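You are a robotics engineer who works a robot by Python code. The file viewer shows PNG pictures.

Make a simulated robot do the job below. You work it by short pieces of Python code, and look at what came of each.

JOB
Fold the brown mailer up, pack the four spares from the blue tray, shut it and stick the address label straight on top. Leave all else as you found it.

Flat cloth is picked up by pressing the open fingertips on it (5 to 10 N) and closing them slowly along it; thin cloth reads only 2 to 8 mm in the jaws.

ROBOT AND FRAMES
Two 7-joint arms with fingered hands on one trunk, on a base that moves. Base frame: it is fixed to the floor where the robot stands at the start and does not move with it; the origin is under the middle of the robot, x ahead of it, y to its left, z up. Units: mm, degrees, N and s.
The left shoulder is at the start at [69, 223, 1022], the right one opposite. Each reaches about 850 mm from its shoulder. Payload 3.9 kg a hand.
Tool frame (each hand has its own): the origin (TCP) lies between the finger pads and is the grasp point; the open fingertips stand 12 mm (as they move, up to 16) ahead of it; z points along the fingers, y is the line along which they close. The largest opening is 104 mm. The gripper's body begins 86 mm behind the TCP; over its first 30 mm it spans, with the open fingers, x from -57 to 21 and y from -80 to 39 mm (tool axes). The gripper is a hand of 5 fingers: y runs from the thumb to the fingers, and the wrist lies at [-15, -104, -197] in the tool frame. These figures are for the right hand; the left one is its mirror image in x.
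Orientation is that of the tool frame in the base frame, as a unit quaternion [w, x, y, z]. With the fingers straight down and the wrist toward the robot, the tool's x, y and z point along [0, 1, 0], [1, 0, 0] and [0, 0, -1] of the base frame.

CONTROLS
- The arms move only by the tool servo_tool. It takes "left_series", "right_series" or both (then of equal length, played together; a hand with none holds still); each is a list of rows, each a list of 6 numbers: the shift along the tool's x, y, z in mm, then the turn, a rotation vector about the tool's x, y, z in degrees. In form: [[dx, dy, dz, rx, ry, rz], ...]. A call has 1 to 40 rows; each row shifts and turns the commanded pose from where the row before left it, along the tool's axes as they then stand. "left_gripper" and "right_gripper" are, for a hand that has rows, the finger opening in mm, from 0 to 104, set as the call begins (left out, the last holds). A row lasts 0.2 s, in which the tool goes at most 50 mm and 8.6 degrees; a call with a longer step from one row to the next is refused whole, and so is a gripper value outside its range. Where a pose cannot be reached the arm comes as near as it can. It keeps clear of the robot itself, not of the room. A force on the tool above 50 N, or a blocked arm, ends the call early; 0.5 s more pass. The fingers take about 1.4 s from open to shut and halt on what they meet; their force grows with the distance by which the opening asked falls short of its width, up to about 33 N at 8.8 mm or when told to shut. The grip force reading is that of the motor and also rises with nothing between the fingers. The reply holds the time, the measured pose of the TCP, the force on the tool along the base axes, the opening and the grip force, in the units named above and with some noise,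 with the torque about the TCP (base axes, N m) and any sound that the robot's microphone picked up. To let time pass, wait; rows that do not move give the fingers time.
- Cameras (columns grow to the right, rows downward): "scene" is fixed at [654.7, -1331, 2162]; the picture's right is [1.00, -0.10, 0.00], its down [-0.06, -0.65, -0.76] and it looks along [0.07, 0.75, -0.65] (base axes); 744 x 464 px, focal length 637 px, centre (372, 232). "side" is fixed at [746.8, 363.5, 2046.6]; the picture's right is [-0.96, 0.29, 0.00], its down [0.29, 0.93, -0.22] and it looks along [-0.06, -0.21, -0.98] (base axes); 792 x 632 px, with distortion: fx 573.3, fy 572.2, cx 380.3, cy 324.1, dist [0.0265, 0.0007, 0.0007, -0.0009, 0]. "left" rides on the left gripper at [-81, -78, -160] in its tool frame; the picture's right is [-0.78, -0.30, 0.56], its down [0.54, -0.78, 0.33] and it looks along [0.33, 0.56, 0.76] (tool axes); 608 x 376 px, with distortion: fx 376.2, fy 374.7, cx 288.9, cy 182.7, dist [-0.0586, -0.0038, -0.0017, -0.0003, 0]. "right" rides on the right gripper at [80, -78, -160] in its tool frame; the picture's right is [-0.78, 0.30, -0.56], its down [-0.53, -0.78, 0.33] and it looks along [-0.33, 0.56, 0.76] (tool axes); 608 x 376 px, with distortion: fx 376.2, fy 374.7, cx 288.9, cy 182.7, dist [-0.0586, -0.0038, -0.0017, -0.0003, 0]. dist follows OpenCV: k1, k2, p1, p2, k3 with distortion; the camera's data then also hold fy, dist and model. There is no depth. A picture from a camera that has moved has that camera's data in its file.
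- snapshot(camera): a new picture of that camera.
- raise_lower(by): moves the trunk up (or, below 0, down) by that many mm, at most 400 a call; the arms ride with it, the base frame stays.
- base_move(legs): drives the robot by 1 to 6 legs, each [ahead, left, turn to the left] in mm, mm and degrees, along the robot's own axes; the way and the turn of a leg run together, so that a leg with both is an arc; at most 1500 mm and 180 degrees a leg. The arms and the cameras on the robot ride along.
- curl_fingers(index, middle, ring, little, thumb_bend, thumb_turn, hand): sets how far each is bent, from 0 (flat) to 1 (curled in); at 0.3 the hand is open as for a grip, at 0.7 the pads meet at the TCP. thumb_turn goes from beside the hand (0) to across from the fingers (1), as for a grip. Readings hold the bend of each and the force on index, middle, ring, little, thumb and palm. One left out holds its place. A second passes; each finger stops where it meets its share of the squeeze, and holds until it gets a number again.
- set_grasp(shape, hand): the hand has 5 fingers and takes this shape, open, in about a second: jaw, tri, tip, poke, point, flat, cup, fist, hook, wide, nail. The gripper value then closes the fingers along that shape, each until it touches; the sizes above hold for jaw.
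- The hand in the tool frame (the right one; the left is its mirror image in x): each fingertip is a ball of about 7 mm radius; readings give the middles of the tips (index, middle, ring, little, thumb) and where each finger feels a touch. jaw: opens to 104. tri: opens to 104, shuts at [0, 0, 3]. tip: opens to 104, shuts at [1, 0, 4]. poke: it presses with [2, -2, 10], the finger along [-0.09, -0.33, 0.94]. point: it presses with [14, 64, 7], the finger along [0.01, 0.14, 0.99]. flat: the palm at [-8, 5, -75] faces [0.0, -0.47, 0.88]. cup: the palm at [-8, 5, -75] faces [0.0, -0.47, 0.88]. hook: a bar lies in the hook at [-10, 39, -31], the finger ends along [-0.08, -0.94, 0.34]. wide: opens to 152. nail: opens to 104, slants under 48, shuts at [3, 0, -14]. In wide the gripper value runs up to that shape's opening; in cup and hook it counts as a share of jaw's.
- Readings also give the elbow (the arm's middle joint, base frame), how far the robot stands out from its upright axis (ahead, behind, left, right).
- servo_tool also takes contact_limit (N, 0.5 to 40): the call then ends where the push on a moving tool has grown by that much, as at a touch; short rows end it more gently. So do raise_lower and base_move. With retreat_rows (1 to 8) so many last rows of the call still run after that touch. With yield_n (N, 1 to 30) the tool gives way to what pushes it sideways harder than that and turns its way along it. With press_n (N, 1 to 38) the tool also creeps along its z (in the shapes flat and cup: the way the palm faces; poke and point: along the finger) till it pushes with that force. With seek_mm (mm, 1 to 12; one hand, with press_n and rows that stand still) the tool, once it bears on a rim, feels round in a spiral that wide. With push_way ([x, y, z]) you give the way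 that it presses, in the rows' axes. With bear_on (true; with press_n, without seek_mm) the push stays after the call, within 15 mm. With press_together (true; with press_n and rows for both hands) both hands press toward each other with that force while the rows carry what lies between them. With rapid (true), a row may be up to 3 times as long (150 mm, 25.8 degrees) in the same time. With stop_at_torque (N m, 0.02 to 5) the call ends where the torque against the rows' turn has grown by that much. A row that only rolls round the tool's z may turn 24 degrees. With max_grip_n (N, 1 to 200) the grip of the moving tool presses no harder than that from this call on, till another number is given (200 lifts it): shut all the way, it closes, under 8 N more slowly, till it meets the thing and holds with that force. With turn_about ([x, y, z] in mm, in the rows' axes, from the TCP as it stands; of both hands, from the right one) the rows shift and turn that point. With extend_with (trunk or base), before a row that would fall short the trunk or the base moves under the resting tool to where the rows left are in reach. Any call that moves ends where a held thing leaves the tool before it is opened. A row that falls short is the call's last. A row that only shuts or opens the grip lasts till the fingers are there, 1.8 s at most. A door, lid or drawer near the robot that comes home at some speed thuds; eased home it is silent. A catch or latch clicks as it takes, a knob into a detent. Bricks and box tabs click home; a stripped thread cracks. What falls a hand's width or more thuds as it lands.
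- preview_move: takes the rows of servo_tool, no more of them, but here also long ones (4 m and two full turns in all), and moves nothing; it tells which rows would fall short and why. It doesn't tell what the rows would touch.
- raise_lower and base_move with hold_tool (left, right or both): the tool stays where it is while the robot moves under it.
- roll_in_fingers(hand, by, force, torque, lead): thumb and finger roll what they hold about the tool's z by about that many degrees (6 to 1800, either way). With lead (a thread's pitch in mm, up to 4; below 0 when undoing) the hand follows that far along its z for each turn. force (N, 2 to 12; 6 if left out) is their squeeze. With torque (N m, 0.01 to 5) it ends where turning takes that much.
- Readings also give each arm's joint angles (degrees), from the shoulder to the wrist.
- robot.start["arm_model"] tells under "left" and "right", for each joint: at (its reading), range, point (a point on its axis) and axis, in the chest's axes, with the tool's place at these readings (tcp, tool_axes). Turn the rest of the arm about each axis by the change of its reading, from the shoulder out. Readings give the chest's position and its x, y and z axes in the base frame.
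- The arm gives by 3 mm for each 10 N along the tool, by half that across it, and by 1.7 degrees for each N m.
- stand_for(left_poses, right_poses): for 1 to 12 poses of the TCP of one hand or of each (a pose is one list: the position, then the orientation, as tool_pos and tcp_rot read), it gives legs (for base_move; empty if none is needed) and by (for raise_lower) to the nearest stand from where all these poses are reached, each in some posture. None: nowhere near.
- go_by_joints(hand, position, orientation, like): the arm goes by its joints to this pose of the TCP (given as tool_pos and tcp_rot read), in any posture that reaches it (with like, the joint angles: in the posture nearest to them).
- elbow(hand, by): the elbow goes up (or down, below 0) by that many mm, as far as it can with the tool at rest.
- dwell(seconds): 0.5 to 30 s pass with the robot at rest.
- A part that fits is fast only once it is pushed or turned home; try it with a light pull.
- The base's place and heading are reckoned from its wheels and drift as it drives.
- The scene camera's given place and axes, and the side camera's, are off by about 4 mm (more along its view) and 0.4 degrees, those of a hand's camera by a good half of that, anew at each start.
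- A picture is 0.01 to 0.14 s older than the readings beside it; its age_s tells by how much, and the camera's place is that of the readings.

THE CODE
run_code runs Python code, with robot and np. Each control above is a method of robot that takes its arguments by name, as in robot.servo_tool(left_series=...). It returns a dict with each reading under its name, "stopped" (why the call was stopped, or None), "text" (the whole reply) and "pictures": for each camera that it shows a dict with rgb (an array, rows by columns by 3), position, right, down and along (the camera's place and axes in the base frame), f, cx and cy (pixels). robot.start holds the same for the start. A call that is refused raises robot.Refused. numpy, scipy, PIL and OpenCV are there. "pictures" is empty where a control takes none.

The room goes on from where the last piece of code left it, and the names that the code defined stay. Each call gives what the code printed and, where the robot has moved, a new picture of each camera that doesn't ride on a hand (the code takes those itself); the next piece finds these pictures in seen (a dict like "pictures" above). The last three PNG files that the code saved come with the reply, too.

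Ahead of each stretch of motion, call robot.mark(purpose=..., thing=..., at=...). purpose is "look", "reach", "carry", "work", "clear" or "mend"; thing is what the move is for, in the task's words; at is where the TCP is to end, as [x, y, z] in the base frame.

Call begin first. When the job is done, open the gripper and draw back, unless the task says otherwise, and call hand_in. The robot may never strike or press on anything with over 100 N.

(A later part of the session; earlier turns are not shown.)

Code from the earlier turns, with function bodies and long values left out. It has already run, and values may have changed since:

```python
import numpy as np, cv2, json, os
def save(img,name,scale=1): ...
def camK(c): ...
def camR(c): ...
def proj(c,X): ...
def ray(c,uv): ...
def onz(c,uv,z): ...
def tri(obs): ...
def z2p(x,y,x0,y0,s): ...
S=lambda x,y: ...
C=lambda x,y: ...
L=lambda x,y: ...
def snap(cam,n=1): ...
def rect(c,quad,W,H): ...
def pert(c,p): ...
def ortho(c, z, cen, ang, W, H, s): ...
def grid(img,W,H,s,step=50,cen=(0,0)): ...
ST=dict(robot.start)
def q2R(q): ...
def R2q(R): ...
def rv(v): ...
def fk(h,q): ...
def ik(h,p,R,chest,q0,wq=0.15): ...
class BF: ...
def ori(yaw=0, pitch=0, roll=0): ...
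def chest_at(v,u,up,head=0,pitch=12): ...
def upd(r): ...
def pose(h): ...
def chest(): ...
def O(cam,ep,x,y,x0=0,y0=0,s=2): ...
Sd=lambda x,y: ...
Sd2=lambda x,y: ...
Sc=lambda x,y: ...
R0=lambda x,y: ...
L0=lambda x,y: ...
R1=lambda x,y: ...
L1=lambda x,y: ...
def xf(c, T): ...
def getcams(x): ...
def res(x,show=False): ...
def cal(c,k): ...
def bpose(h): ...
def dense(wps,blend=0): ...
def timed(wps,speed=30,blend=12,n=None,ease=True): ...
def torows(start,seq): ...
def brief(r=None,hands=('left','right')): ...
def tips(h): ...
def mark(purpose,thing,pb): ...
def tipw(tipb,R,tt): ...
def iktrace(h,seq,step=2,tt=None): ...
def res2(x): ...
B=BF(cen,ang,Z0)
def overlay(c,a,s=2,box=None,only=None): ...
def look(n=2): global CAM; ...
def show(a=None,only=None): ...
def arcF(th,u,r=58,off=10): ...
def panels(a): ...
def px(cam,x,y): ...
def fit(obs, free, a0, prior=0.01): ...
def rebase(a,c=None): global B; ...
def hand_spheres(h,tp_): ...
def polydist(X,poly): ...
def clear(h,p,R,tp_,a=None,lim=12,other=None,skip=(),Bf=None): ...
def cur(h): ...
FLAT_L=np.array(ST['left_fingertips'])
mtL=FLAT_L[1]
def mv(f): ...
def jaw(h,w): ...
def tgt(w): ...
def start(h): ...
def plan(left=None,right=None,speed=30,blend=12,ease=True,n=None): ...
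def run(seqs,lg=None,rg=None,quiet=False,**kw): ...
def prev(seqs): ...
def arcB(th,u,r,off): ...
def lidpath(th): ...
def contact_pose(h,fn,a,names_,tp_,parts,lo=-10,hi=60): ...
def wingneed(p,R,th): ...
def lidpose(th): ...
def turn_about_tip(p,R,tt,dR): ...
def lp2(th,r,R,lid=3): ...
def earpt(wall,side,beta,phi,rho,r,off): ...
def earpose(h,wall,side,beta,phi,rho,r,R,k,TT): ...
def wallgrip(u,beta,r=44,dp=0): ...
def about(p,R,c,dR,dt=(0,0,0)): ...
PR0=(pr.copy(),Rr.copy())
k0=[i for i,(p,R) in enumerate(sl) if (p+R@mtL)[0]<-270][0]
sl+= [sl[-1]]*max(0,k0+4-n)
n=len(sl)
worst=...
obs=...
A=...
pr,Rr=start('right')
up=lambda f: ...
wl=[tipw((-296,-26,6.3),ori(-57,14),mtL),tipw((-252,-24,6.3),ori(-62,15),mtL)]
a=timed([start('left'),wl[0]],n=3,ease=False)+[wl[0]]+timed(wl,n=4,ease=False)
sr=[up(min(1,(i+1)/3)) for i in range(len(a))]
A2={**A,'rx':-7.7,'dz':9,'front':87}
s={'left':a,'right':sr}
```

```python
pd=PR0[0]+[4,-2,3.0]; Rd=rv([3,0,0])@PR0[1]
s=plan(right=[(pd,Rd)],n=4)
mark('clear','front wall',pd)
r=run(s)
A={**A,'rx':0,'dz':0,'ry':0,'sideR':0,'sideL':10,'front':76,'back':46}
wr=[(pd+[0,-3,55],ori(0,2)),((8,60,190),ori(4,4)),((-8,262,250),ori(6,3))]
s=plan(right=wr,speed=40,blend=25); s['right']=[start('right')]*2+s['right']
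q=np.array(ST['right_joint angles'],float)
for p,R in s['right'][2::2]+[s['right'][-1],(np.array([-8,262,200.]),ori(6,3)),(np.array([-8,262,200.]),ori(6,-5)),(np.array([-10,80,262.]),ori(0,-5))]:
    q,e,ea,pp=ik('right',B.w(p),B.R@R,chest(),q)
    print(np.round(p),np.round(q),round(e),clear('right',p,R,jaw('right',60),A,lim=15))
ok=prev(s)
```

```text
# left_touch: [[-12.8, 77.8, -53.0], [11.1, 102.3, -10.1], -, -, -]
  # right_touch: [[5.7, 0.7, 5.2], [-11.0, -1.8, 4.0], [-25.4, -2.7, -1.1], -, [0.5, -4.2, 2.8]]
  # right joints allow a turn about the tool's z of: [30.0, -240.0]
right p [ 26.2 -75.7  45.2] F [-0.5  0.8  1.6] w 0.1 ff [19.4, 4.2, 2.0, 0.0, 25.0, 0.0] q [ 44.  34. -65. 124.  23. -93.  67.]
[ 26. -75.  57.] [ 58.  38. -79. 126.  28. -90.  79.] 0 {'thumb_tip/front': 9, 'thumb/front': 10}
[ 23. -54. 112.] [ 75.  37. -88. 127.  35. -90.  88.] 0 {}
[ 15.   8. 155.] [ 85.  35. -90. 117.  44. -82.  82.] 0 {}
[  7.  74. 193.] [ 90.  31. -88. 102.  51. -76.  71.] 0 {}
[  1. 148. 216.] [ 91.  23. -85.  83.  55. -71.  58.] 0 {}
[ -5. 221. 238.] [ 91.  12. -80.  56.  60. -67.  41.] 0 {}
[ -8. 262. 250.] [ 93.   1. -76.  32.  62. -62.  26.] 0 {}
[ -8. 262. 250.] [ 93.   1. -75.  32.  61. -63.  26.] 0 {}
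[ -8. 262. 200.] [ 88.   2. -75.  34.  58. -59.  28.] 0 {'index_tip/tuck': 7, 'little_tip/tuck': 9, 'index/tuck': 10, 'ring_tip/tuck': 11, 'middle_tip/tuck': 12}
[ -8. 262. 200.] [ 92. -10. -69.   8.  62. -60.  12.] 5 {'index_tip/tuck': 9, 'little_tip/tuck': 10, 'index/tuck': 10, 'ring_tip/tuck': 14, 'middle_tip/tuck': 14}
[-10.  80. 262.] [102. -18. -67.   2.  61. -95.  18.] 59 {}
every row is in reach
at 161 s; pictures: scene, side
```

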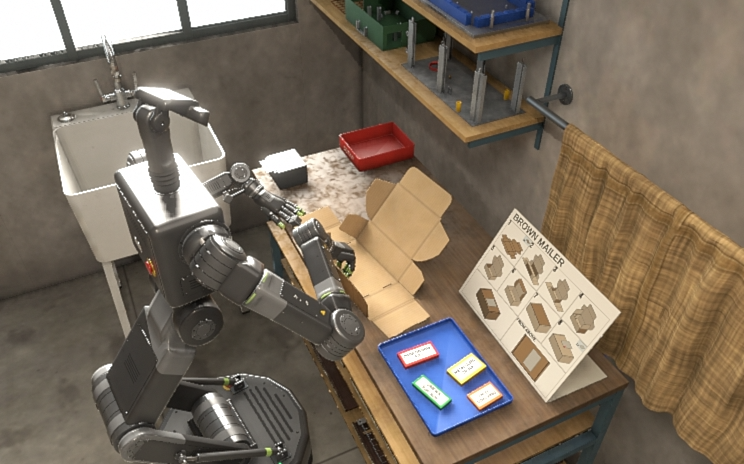

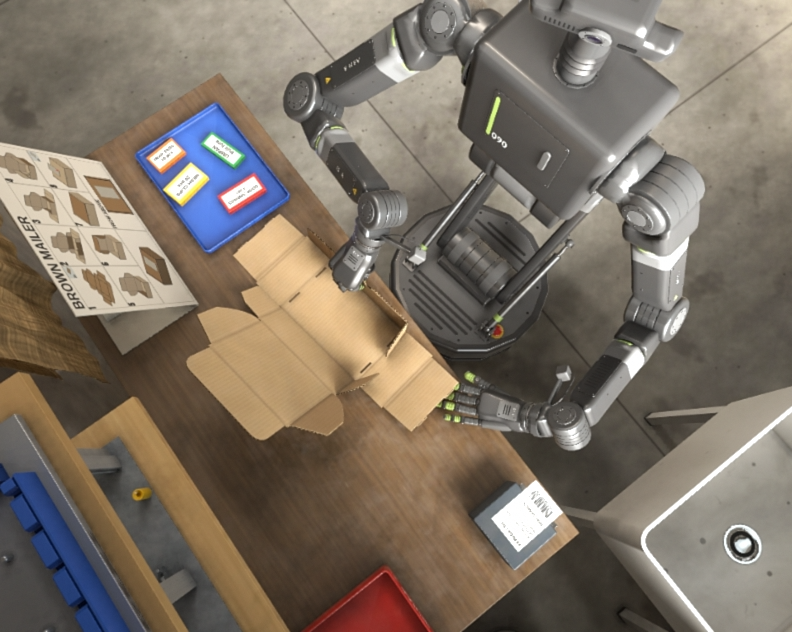

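```python
look(2); show(A)
q=np.array([91,23,-85,83,55,-71,58.])
for p,R in [(np.array([-8,170,250.]),ori(3,0)),(np.array([-10,80,262.]),ori(0,-5))]:
    q,e,ea,pp=ik('right',B.w(p),B.R@R,chest(),q); print(np.round(q),round(e))
```

```text
[ 95.  17. -84.  70.  63. -74.  51.] 0
[103.  23. -91.  90.  71. -81.  67.] 0
at 161 s; pictures: a.png, b.png, c.png
```

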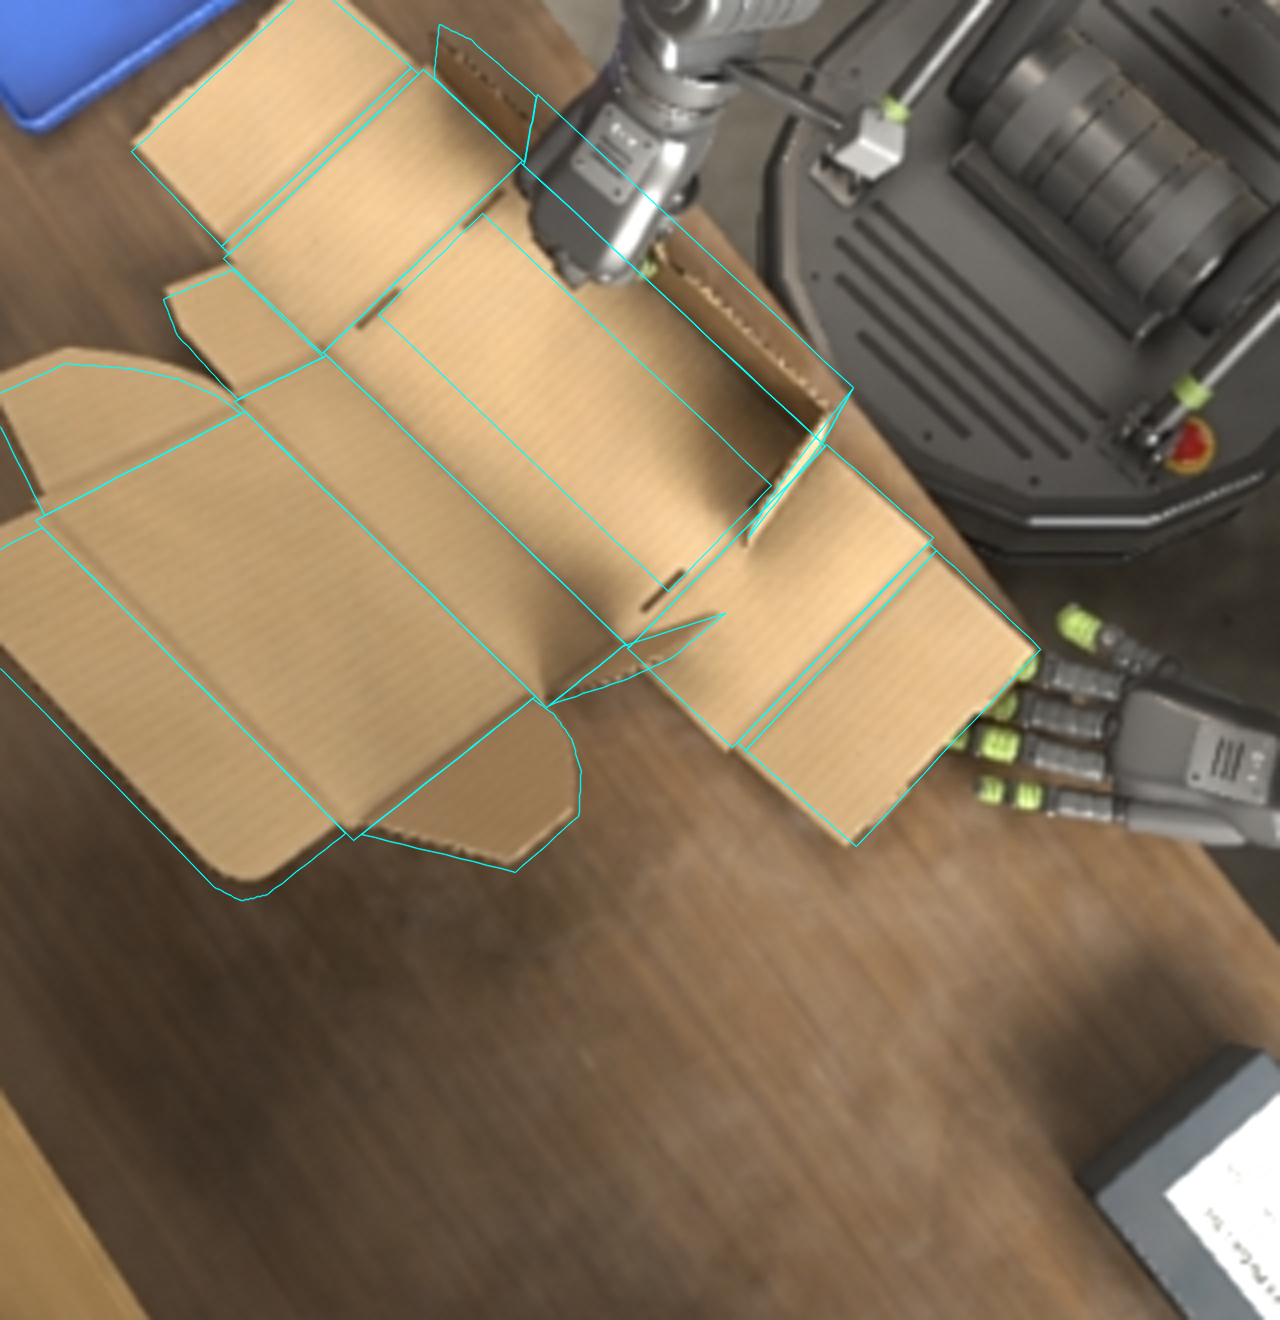

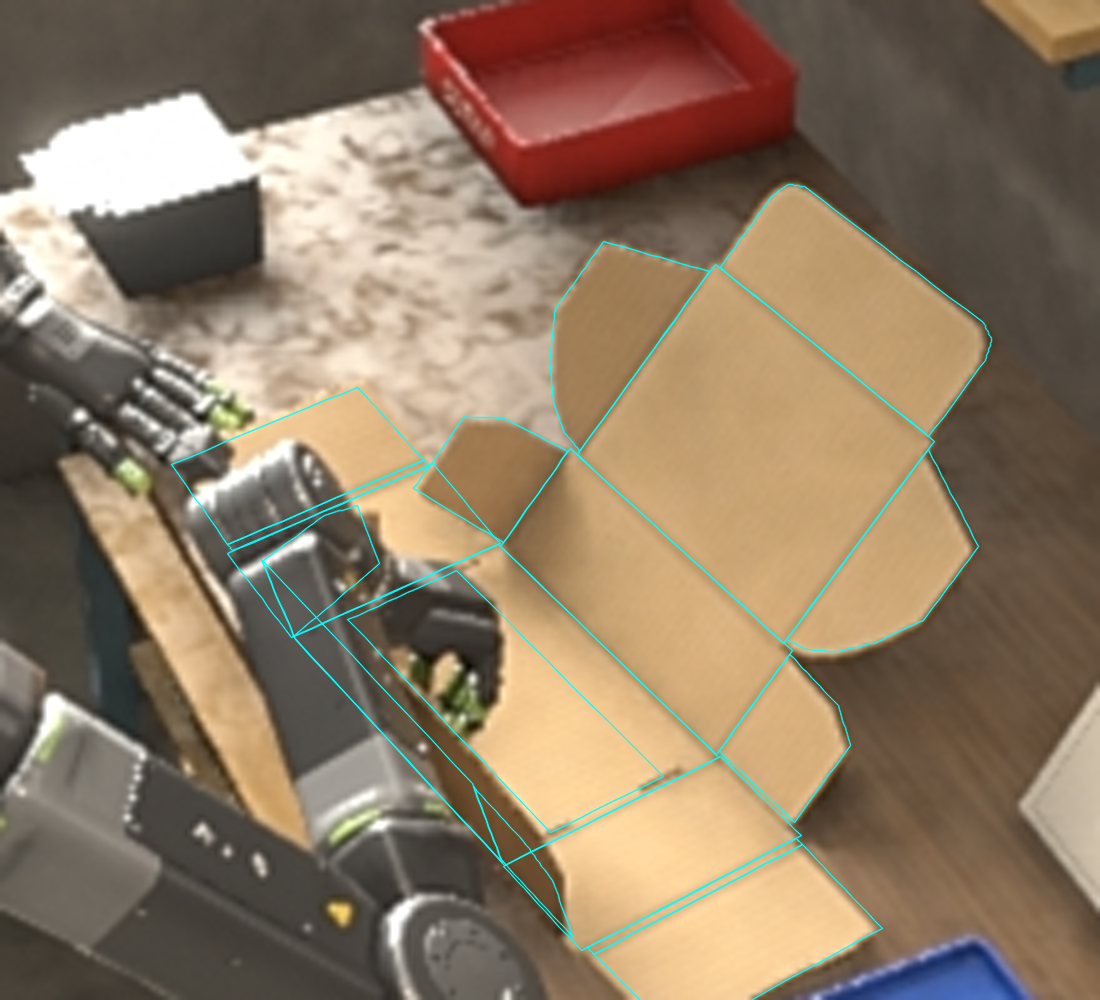

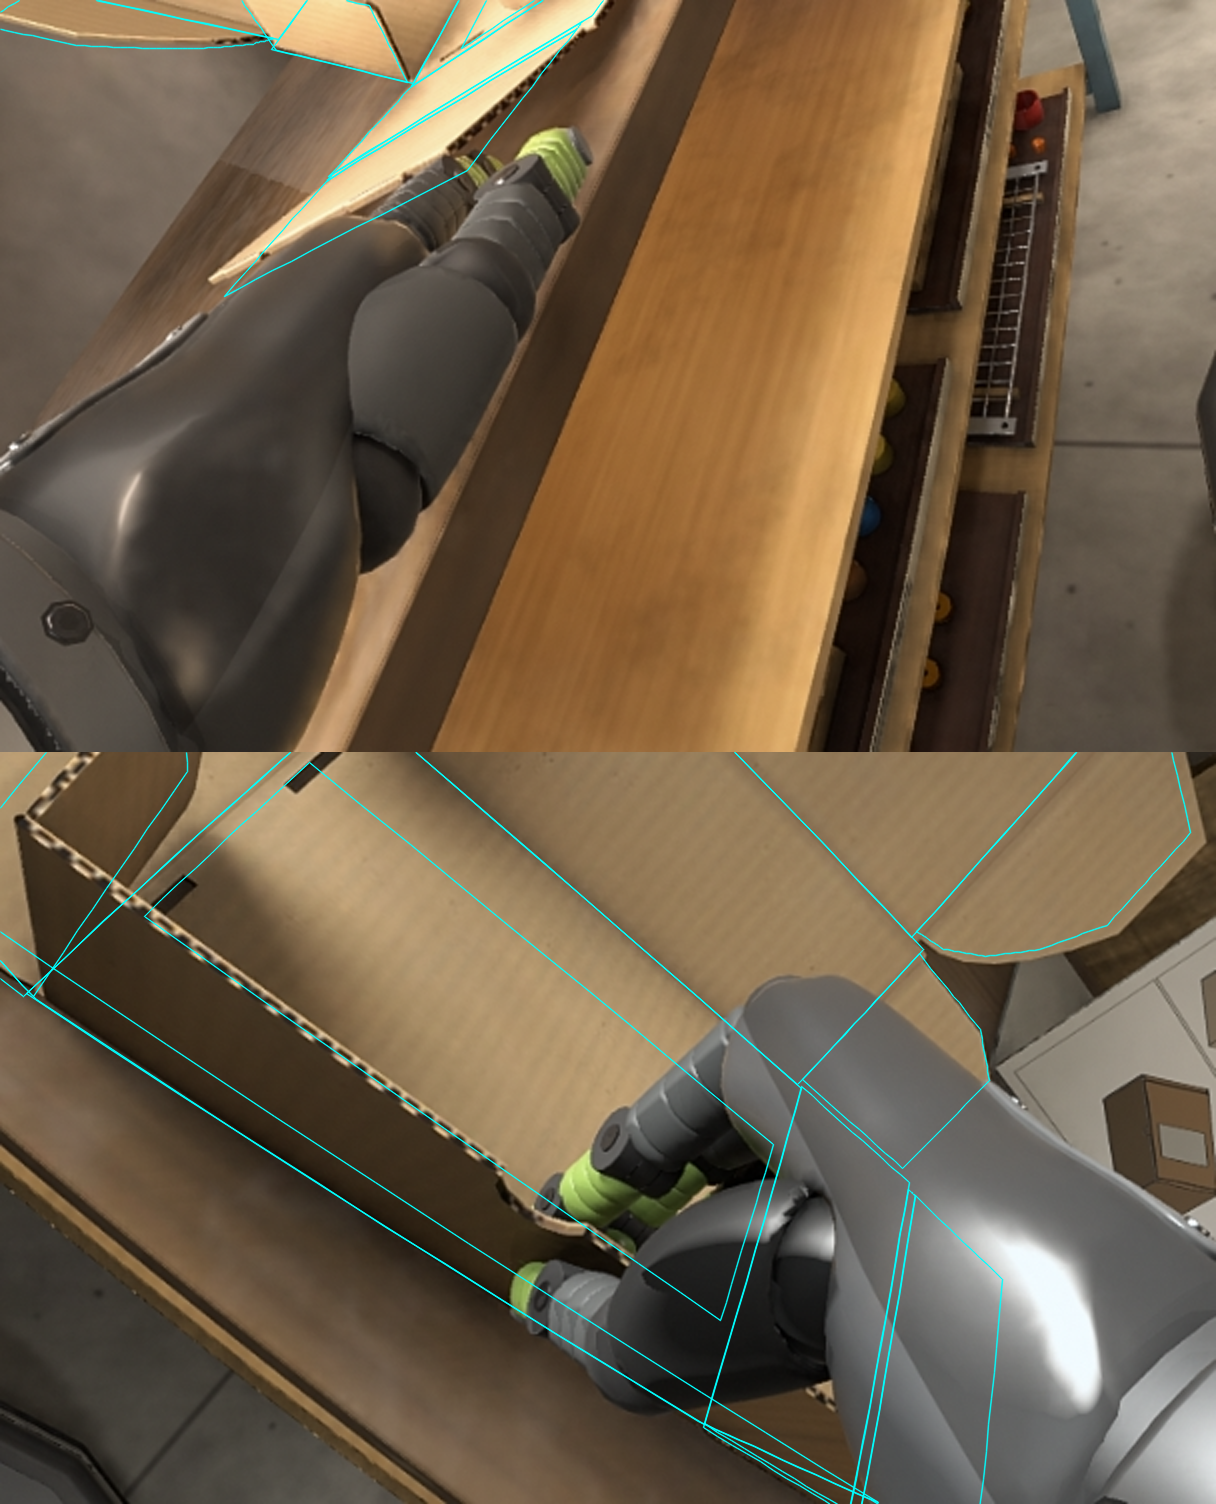

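```python
obs=[('side','inL',1,1034,652),('side','inL',2,849,846),('side','sideL',2,728,752),('side','sideL',1,929,545),('side','inR',2,134,146),('side','backR',2,166,290),('side','lid',2,35,500),('side','lid',3,352,826),('side','wingL',5,516,861),('side','wingL',4,580,806),('side','frontL',1,749,542),
('left','inL',2,210,276),('left','sideL',1,600,14),('left','inL',1,448,148),('scene','inR',2,876,930),('scene','backL',1,417,486),('scene','wingR',5,978,548),('scene','wingL',5,607,243),('scene','inL',2,361,388),('right','front',3,22,819),('right','back',2,924,946),('scene','slots',2,661,779),('right','base',0,44,1000),('right','wingR',5,1207,838)]
A=fit(obs,['du','dv','yaw','ry','dz','front','back','wingL','frontL','backL','sideL','inL'],{**A,'front':86}); show(A)
print(panels(A)['inL'].round(1),panels(A)['tuck'].round(1))
```

```text
{'front': 88.8, 'du': 6.0, 'dv': -1.4, 'yaw': -0.2, 'back': 47.9, 'lid': -1, 'frontL': 79.0, 'frontR': 0, 'rx': 0, 'dz': -0.9, 'wingL': 23.4, 'backL': 50.7, 'ry': -0.3, 'sideL': 10.8, 'sideR': 0, 'inL': 5.0}
res [1.7 1.1 1.7 2.  1.1 1.  1.2 0.8 0.2 0.5 2.  1.4 4.5 1.1 1.3 1.  0.8 1.3 1.4 0.2 5.5 0.8 4.2 0.5]
[[-194.8  -74.2   14.1]
 [-268.5  -70.9   34.6]
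 [-268.    70.1   34.6]
 [-194.3   72.8   14.1]] [[-96.1 229.2 164.9]
 [107.9 228.5 165.9]
 [107.9 266.1 206.1]
 [102.8 274.3 214.8]
 [ 90.8 277.8 218.4]
 [-79.2 278.4 217.5]
 [-91.2 275.  213.8]
 [-96.1 266.8 205. ]]
at 161 s; pictures: a.png, b.png, c.png
```

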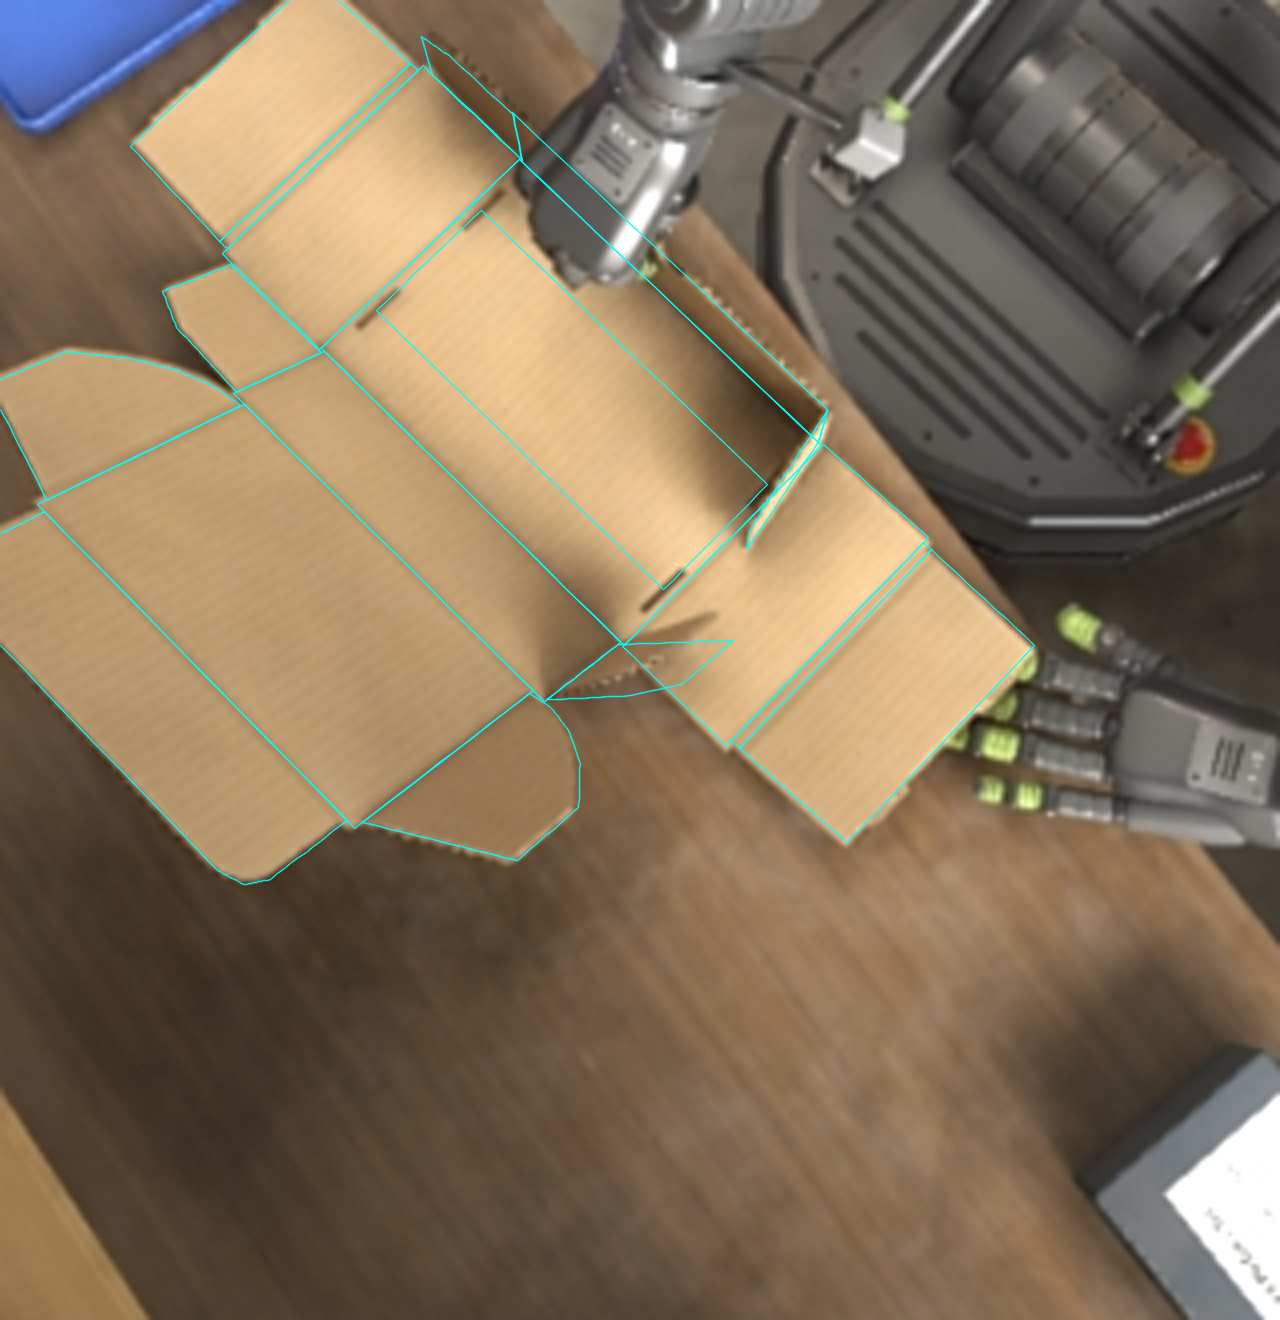

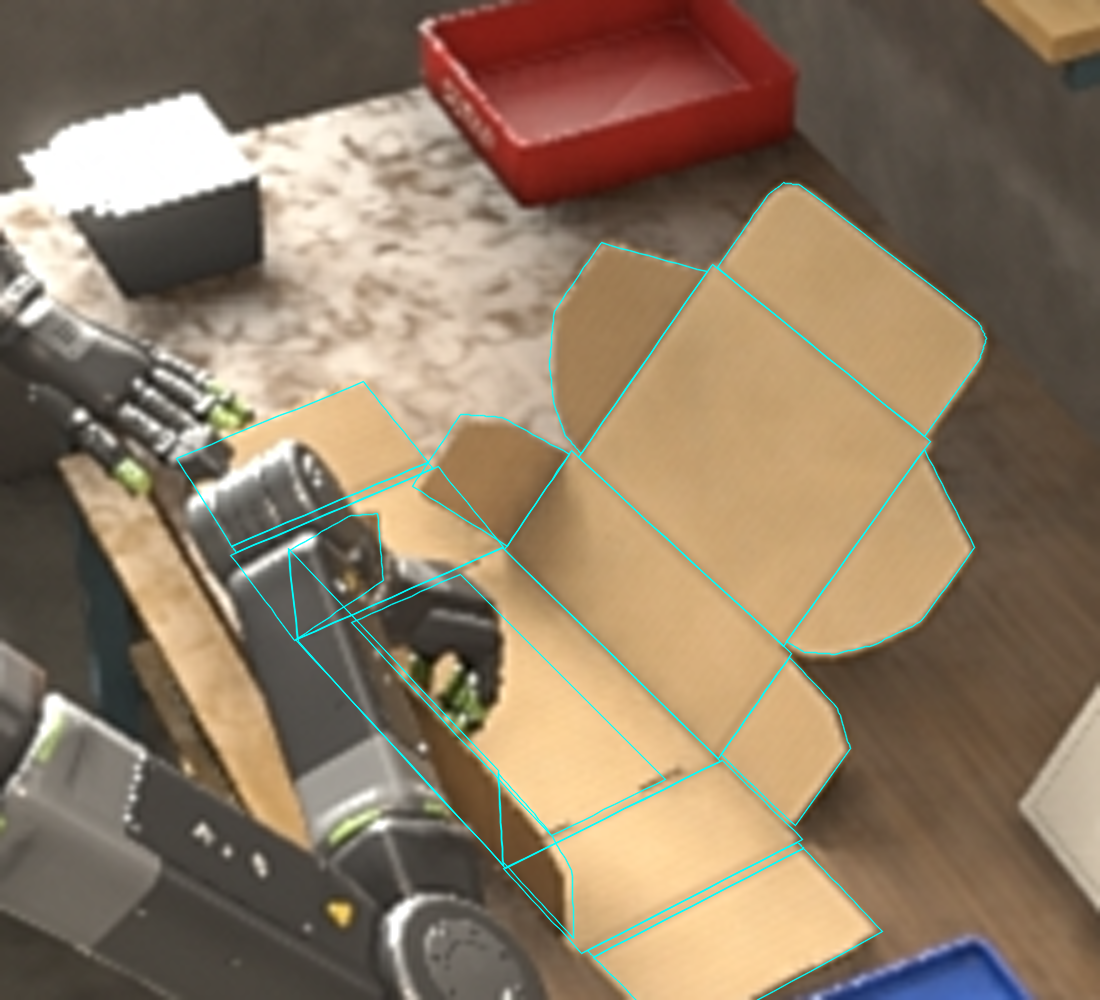

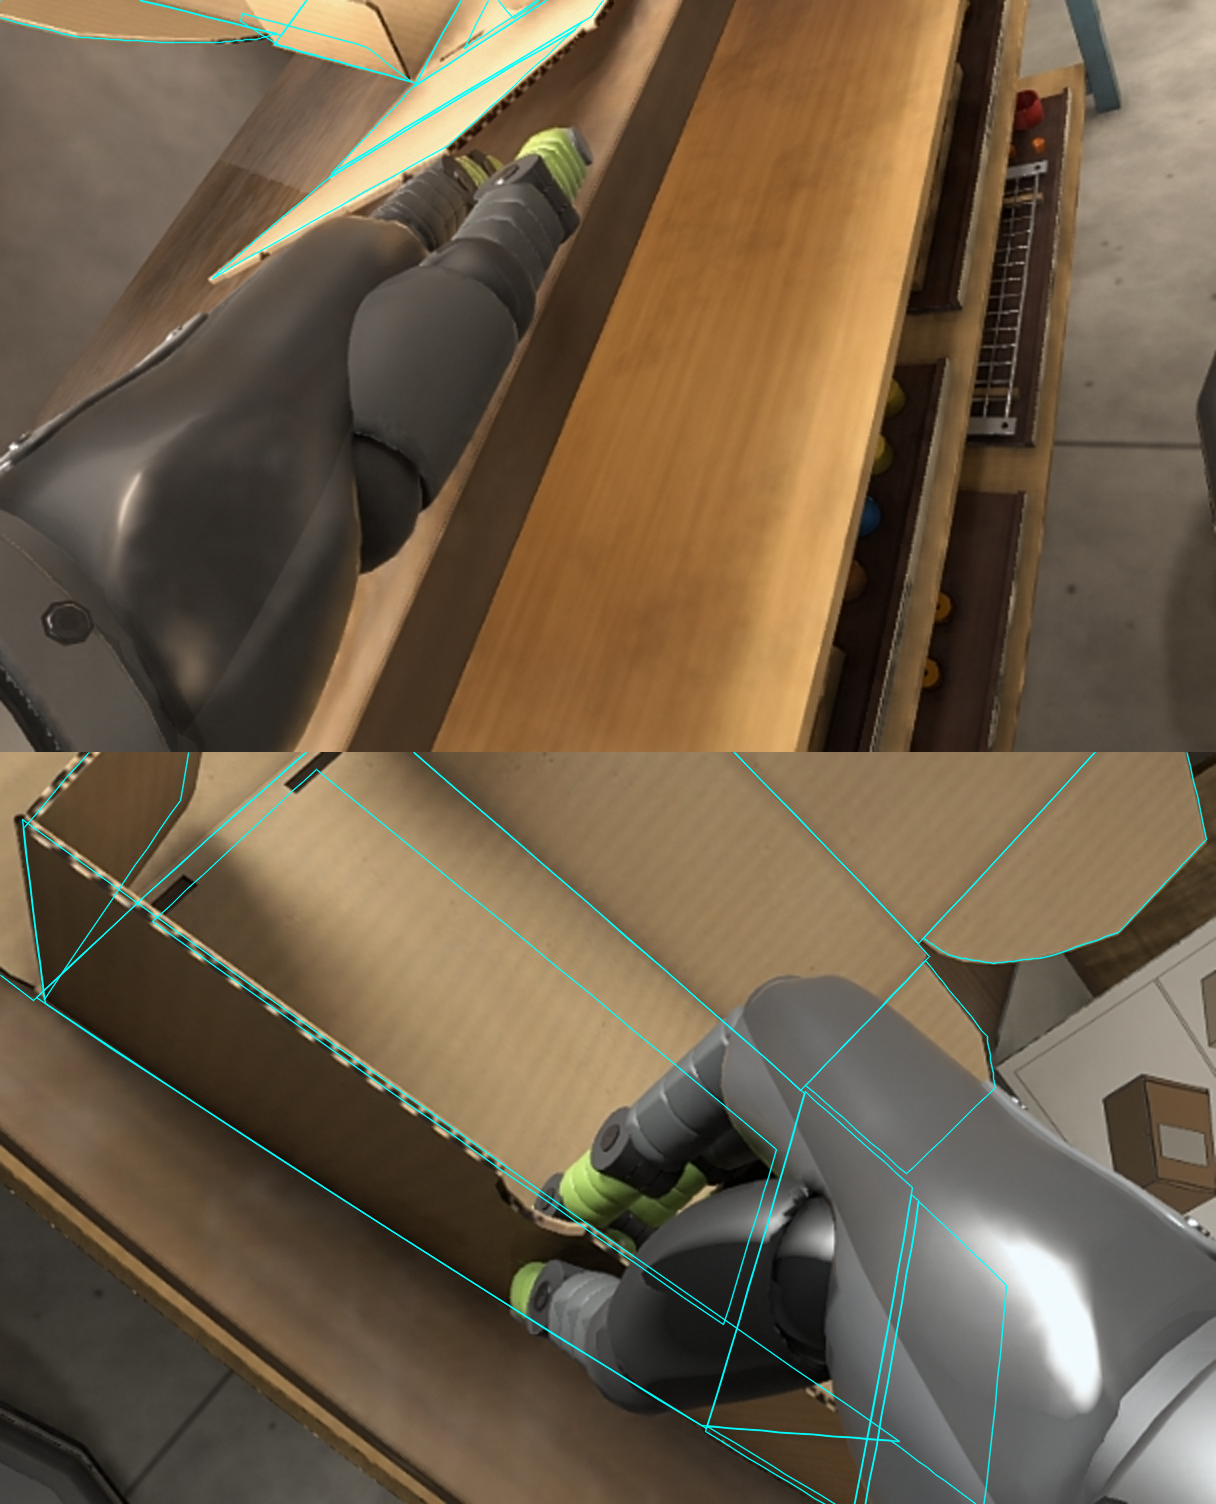

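```python
A={**A,'backL':66,'dz':0,'ry':0}; A=rebase(A)
def hook(beta,pitch,ye,ze,u=-10,yaw=0):
    b=np.radians(beta); E=np.array([u,78.5+298*np.cos(b),298*np.sin(b)-1.5]); R=ori(yaw,pitch)
    return E-R@np.array([0,ye,ze]),R
p0=bpose('right')[0]
h0=hook(47.3,6,21,-13,yaw=3); h1=hook(47.8,6,31,-13,yaw=3)
wr=[(p0+[0,-3,55],ori(0,2)),((4,60,195),ori(3,4)),(h0[0]+[0,-22,44],h0[1]),(h0[0]+[0,0,26],h0[1]),h0]
a=timed([start('right')]+[(np.array(p,float),R) for p,R in wr],40,14)
b=timed([h0,h1]+[hook(be,6-(be-48)*0.25,31.5,-13+(be-48)*0.08,yaw=3-(be-48)*0.08) for be in (52,57,62,68)],16,5)
s={'right':[start('right')]*2+a+b}
for p,R in a[-6:]: print(np.round(p),clear('right',p,R,jaw('right',60),{**A,'front':74},lim=12))
if prev(s):
    mark('work','back wall and lid',b[-1][0])
    r=run(s,rg=60,max_grip_n=200); brief(None,['left'])
    look(2); A={**A,'front':74,'back':67,'lid':1}; show(A)
```

```text
frame [739.6  72.  823.7] 29.1
[ -2. 141. 218.] {}
[ -5. 178. 229.] {}
[ -7. 214. 239.] {}
[ -9. 248. 237.] {'index_tip/tuck': 10, 'middle_tip/tuck': 10}
[ -9. 260. 215.] {'index_tip/tuck': 9, 'middle_tip/tuck': 10, 'ring_tip/tuck': 11}
[ -9. 261. 202.] {'little_tip/tuck': 10, 'index_tip/tuck': 12}
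every row is in reach
right off aim by [ 2.5 -0.7  1.2]
  # right joints allow a turn about the tool's z of: [80.0, -90.0]
right p [ -6.7 158.1 264. ] F [-0.3  0.9  0.1] w 57.9 ff [0.0, 0.0, 0.1, 0.0, 0.1, 0.0] q [ 78.  13. -52.  76.  38. -92.  43.]
left p [-340.3  -77.4  -41. ] F [-0.9 -0.1 -0.1] w 0.0 ff [0.0, 0.0, 0.0, 0.1, 0.1, 0.0] q [ -2.  30.   7.  99.  78. -75. -67.]
at 169 s; pictures: scene, side, a.png, b.png, c.png
```

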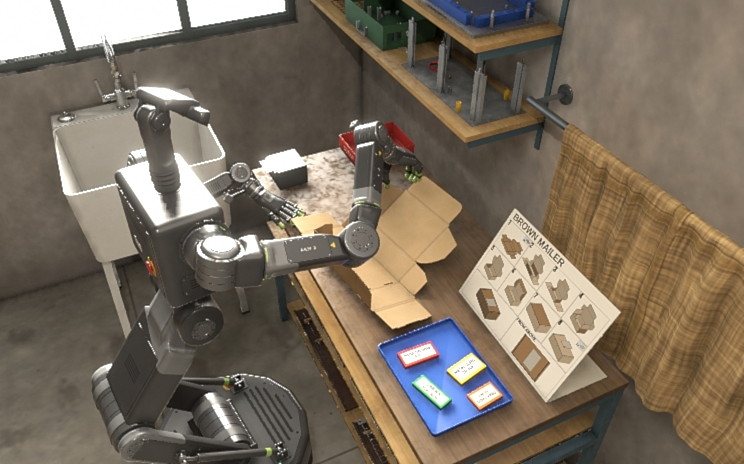

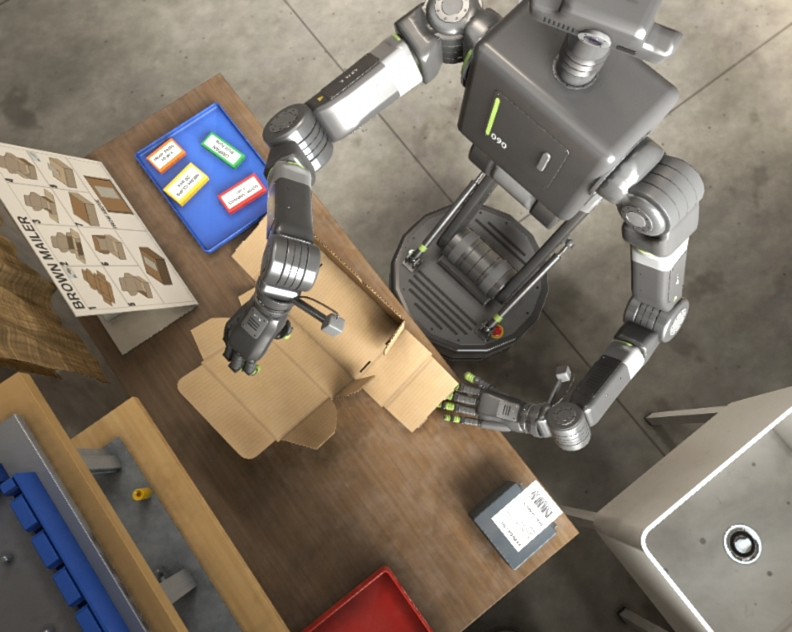

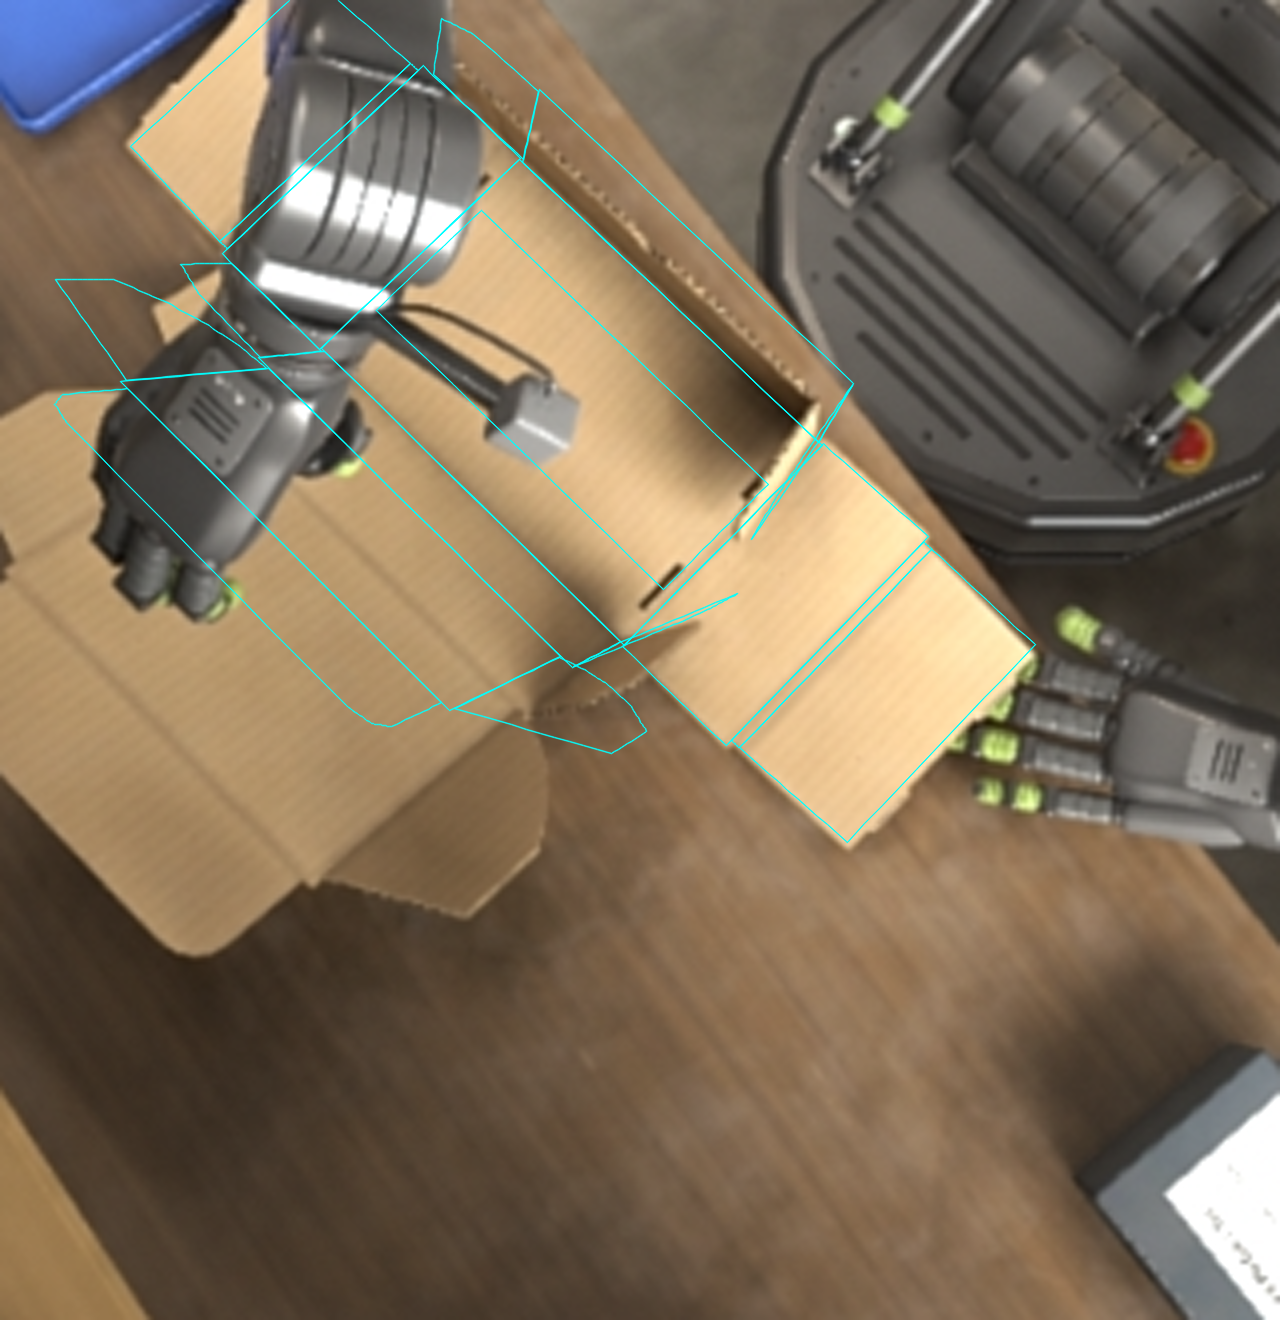

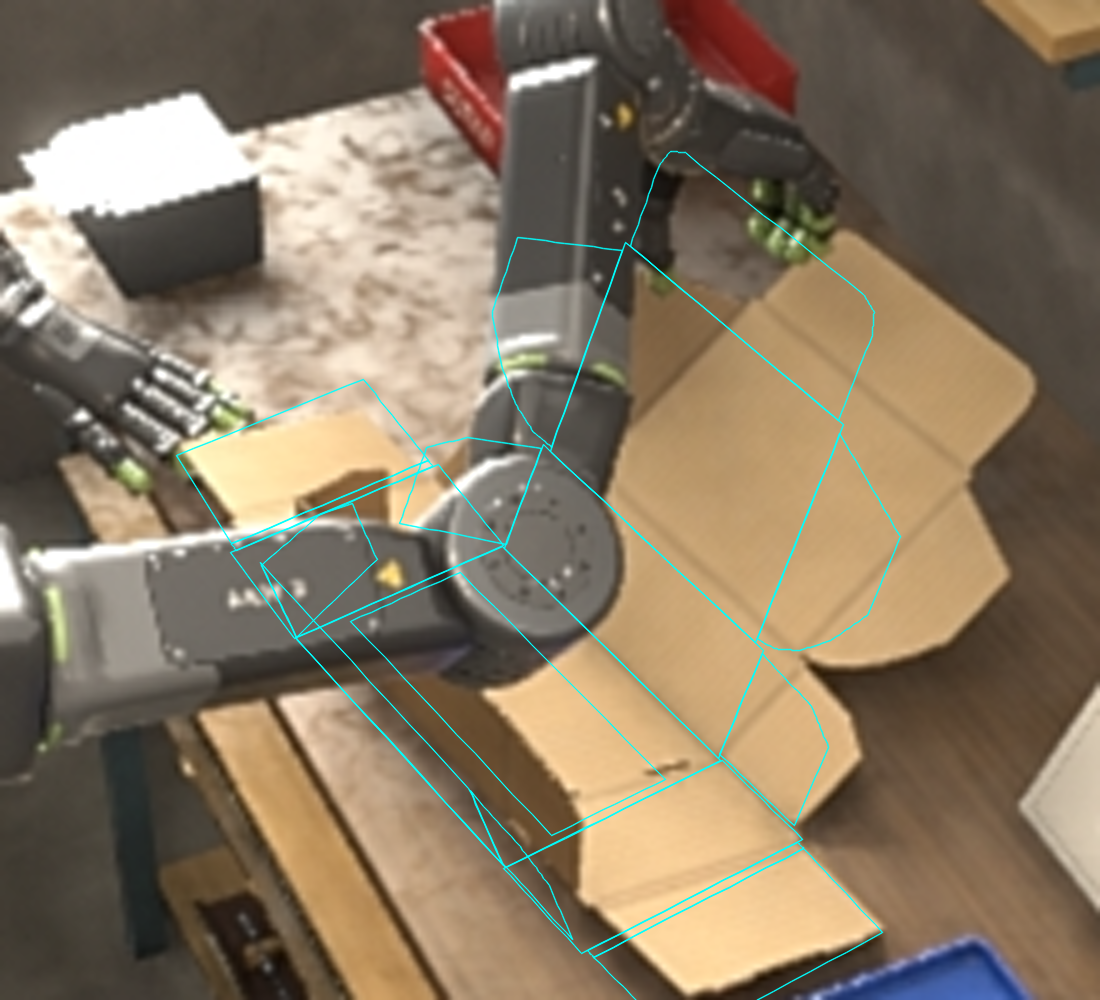

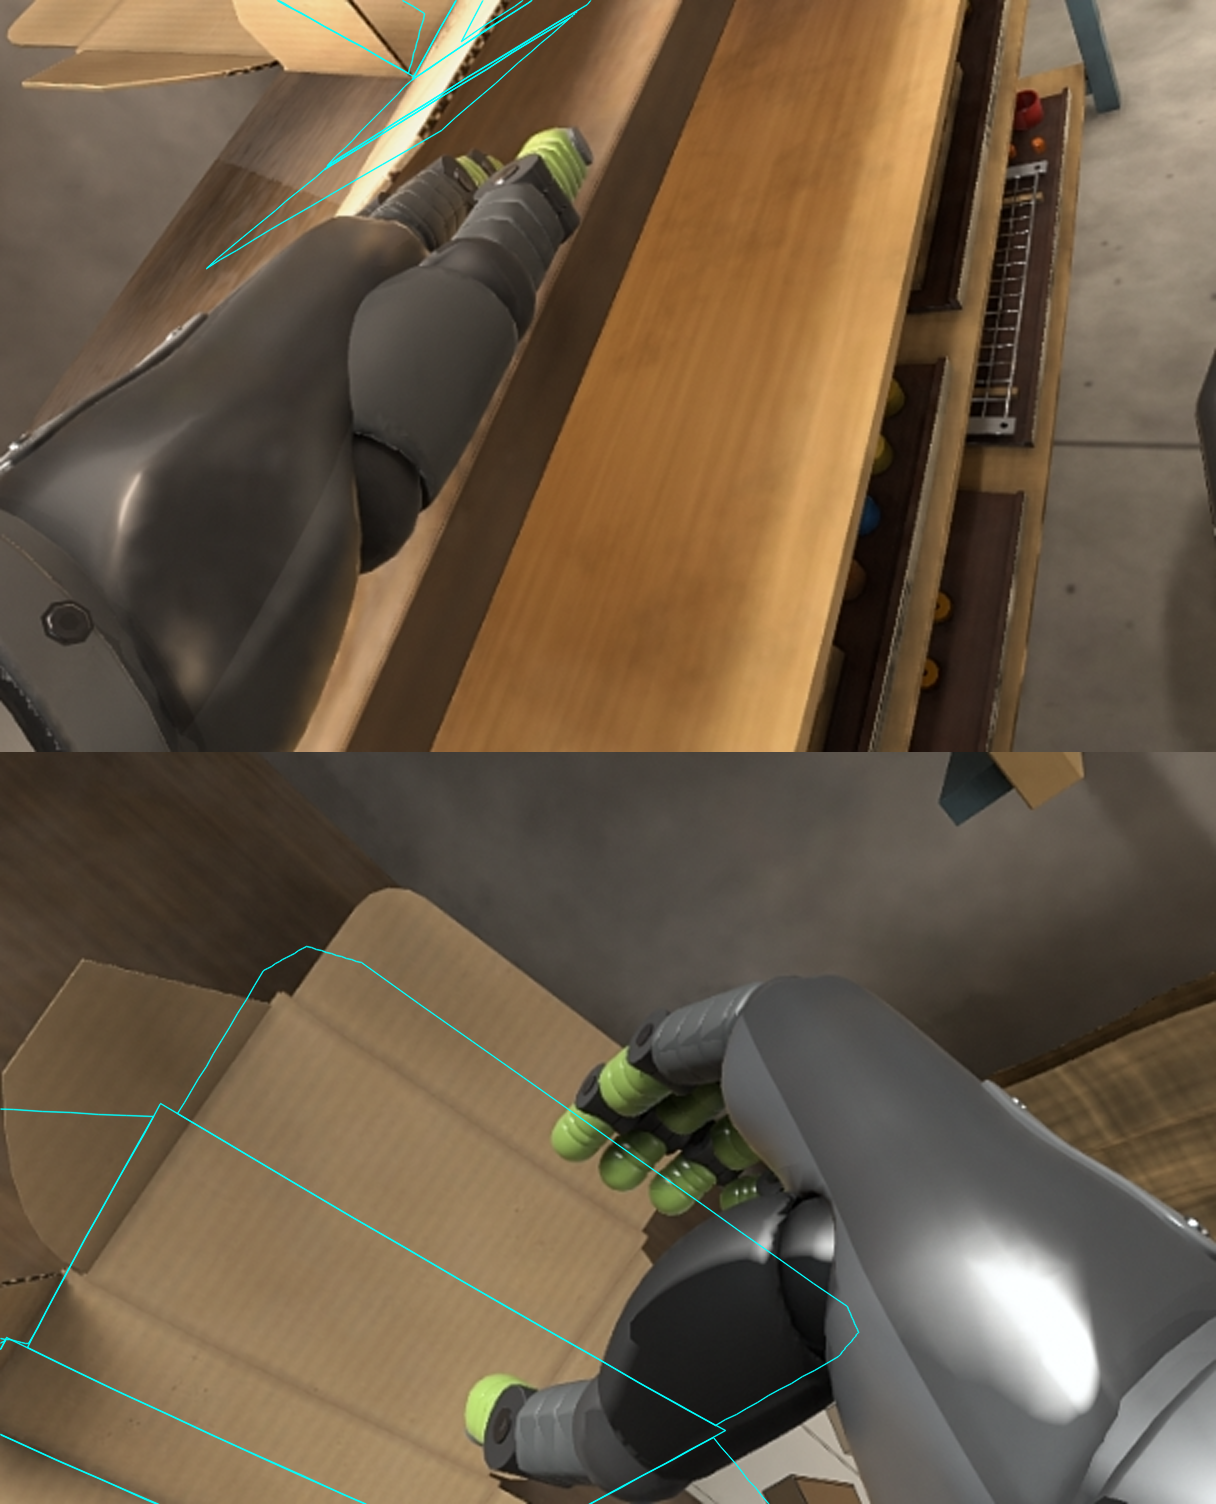

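```python
obs=[('side','inL',1,1034,652),('side','inL',2,850,850),('side','sideL',2,726,750),('side','sideL',1,928,540),('side','inR',2,128,146),('side','backR',2,153,308),('side','lid',2,2,578),('side','lid',3,312,886),('side','wingL',5,467,918),('side','wingL',4,540,850),('side','frontL',1,741,540),('side','backL',1,698,622),('side','front',3,815,402),
('left','wingL',5,23,83),('left','lid',3,76,51),('scene','inR',2,880,928),('scene','inR',1,686,992),('scene','wingR',5,1010,574),('scene','inL',2,358,412),('scene','slots',2,667,768),('right','lid',3,276,992),('right','wingL',5,83,960),('right','lid',2,646,1236)]
A=fit(obs,['du','dv','yaw','rx','ry','dz','front','back','wingL','frontL','backL','sideL','sideR'],{**A,'front':80,'back':45,'lid':-1,'rx':-10,'dz':13,'inL':1,'sideL':2}); show(A)
print(panels(A)['base'].round(1),panels(A)['tuck'].round(1),panels(A)['wingR'].round(1),tips('left').round(1))
```

```text
{'front': 78.1, 'du': 0.3, 'dv': 2.4, 'yaw': 0.2, 'back': 47.5, 'lid': -1, 'frontL': 79.6, 'frontR': 0, 'rx': -14.2, 'dz': 20.4, 'wingL': 24.1, 'backL': 66.2, 'ry': -0.1, 'sideL': 0.5, 'sideR': -0.4, 'inL': 1}
res [0.7 0.1 0.6 1.2 0.2 0.5 1.  0.7 0.4 0.3 0.9 1.1 0.5 0.7 0.9 0.8 0.6 0.6 0.7 0.6 1.4 1.4 0.5]
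[[-116.9  -72.2   39. ]
 [ 118.1  -71.3   39.4]
 [ 117.5   77.     1.8]
 [-117.5   76.1    1.4]] [[-102.9  266.9  123.6]
 [ 101.1  267.7  124. ]
 [ 100.9  314.2  153.4]
 [  95.8  324.3  159.8]
 [  83.8  328.5  162.4]
 [ -86.2  327.8  162.1]
 [ -98.2  323.5  159.4]
 [-103.1  313.4  153. ]] [[106.7 144.3  46. ]
 [121.7 146.9  47.6]
 [139.6 156.3  53.5]
 [157.6 172.4  63.7]
 [174.9 197.   79.2]
 [174.7 241.8 107.5]
 [106.1 262.6 120.8]] [[-259.1  -46.9    7.8]
 [-259.6  -22.7    5.4]
 [-277.2   -7.2    8.7]
 [-310.3    1.1   13. ]
 [-283.2  -92.4   19.3]]
at 169 s; pictures: a.png, b.png, c.png
```

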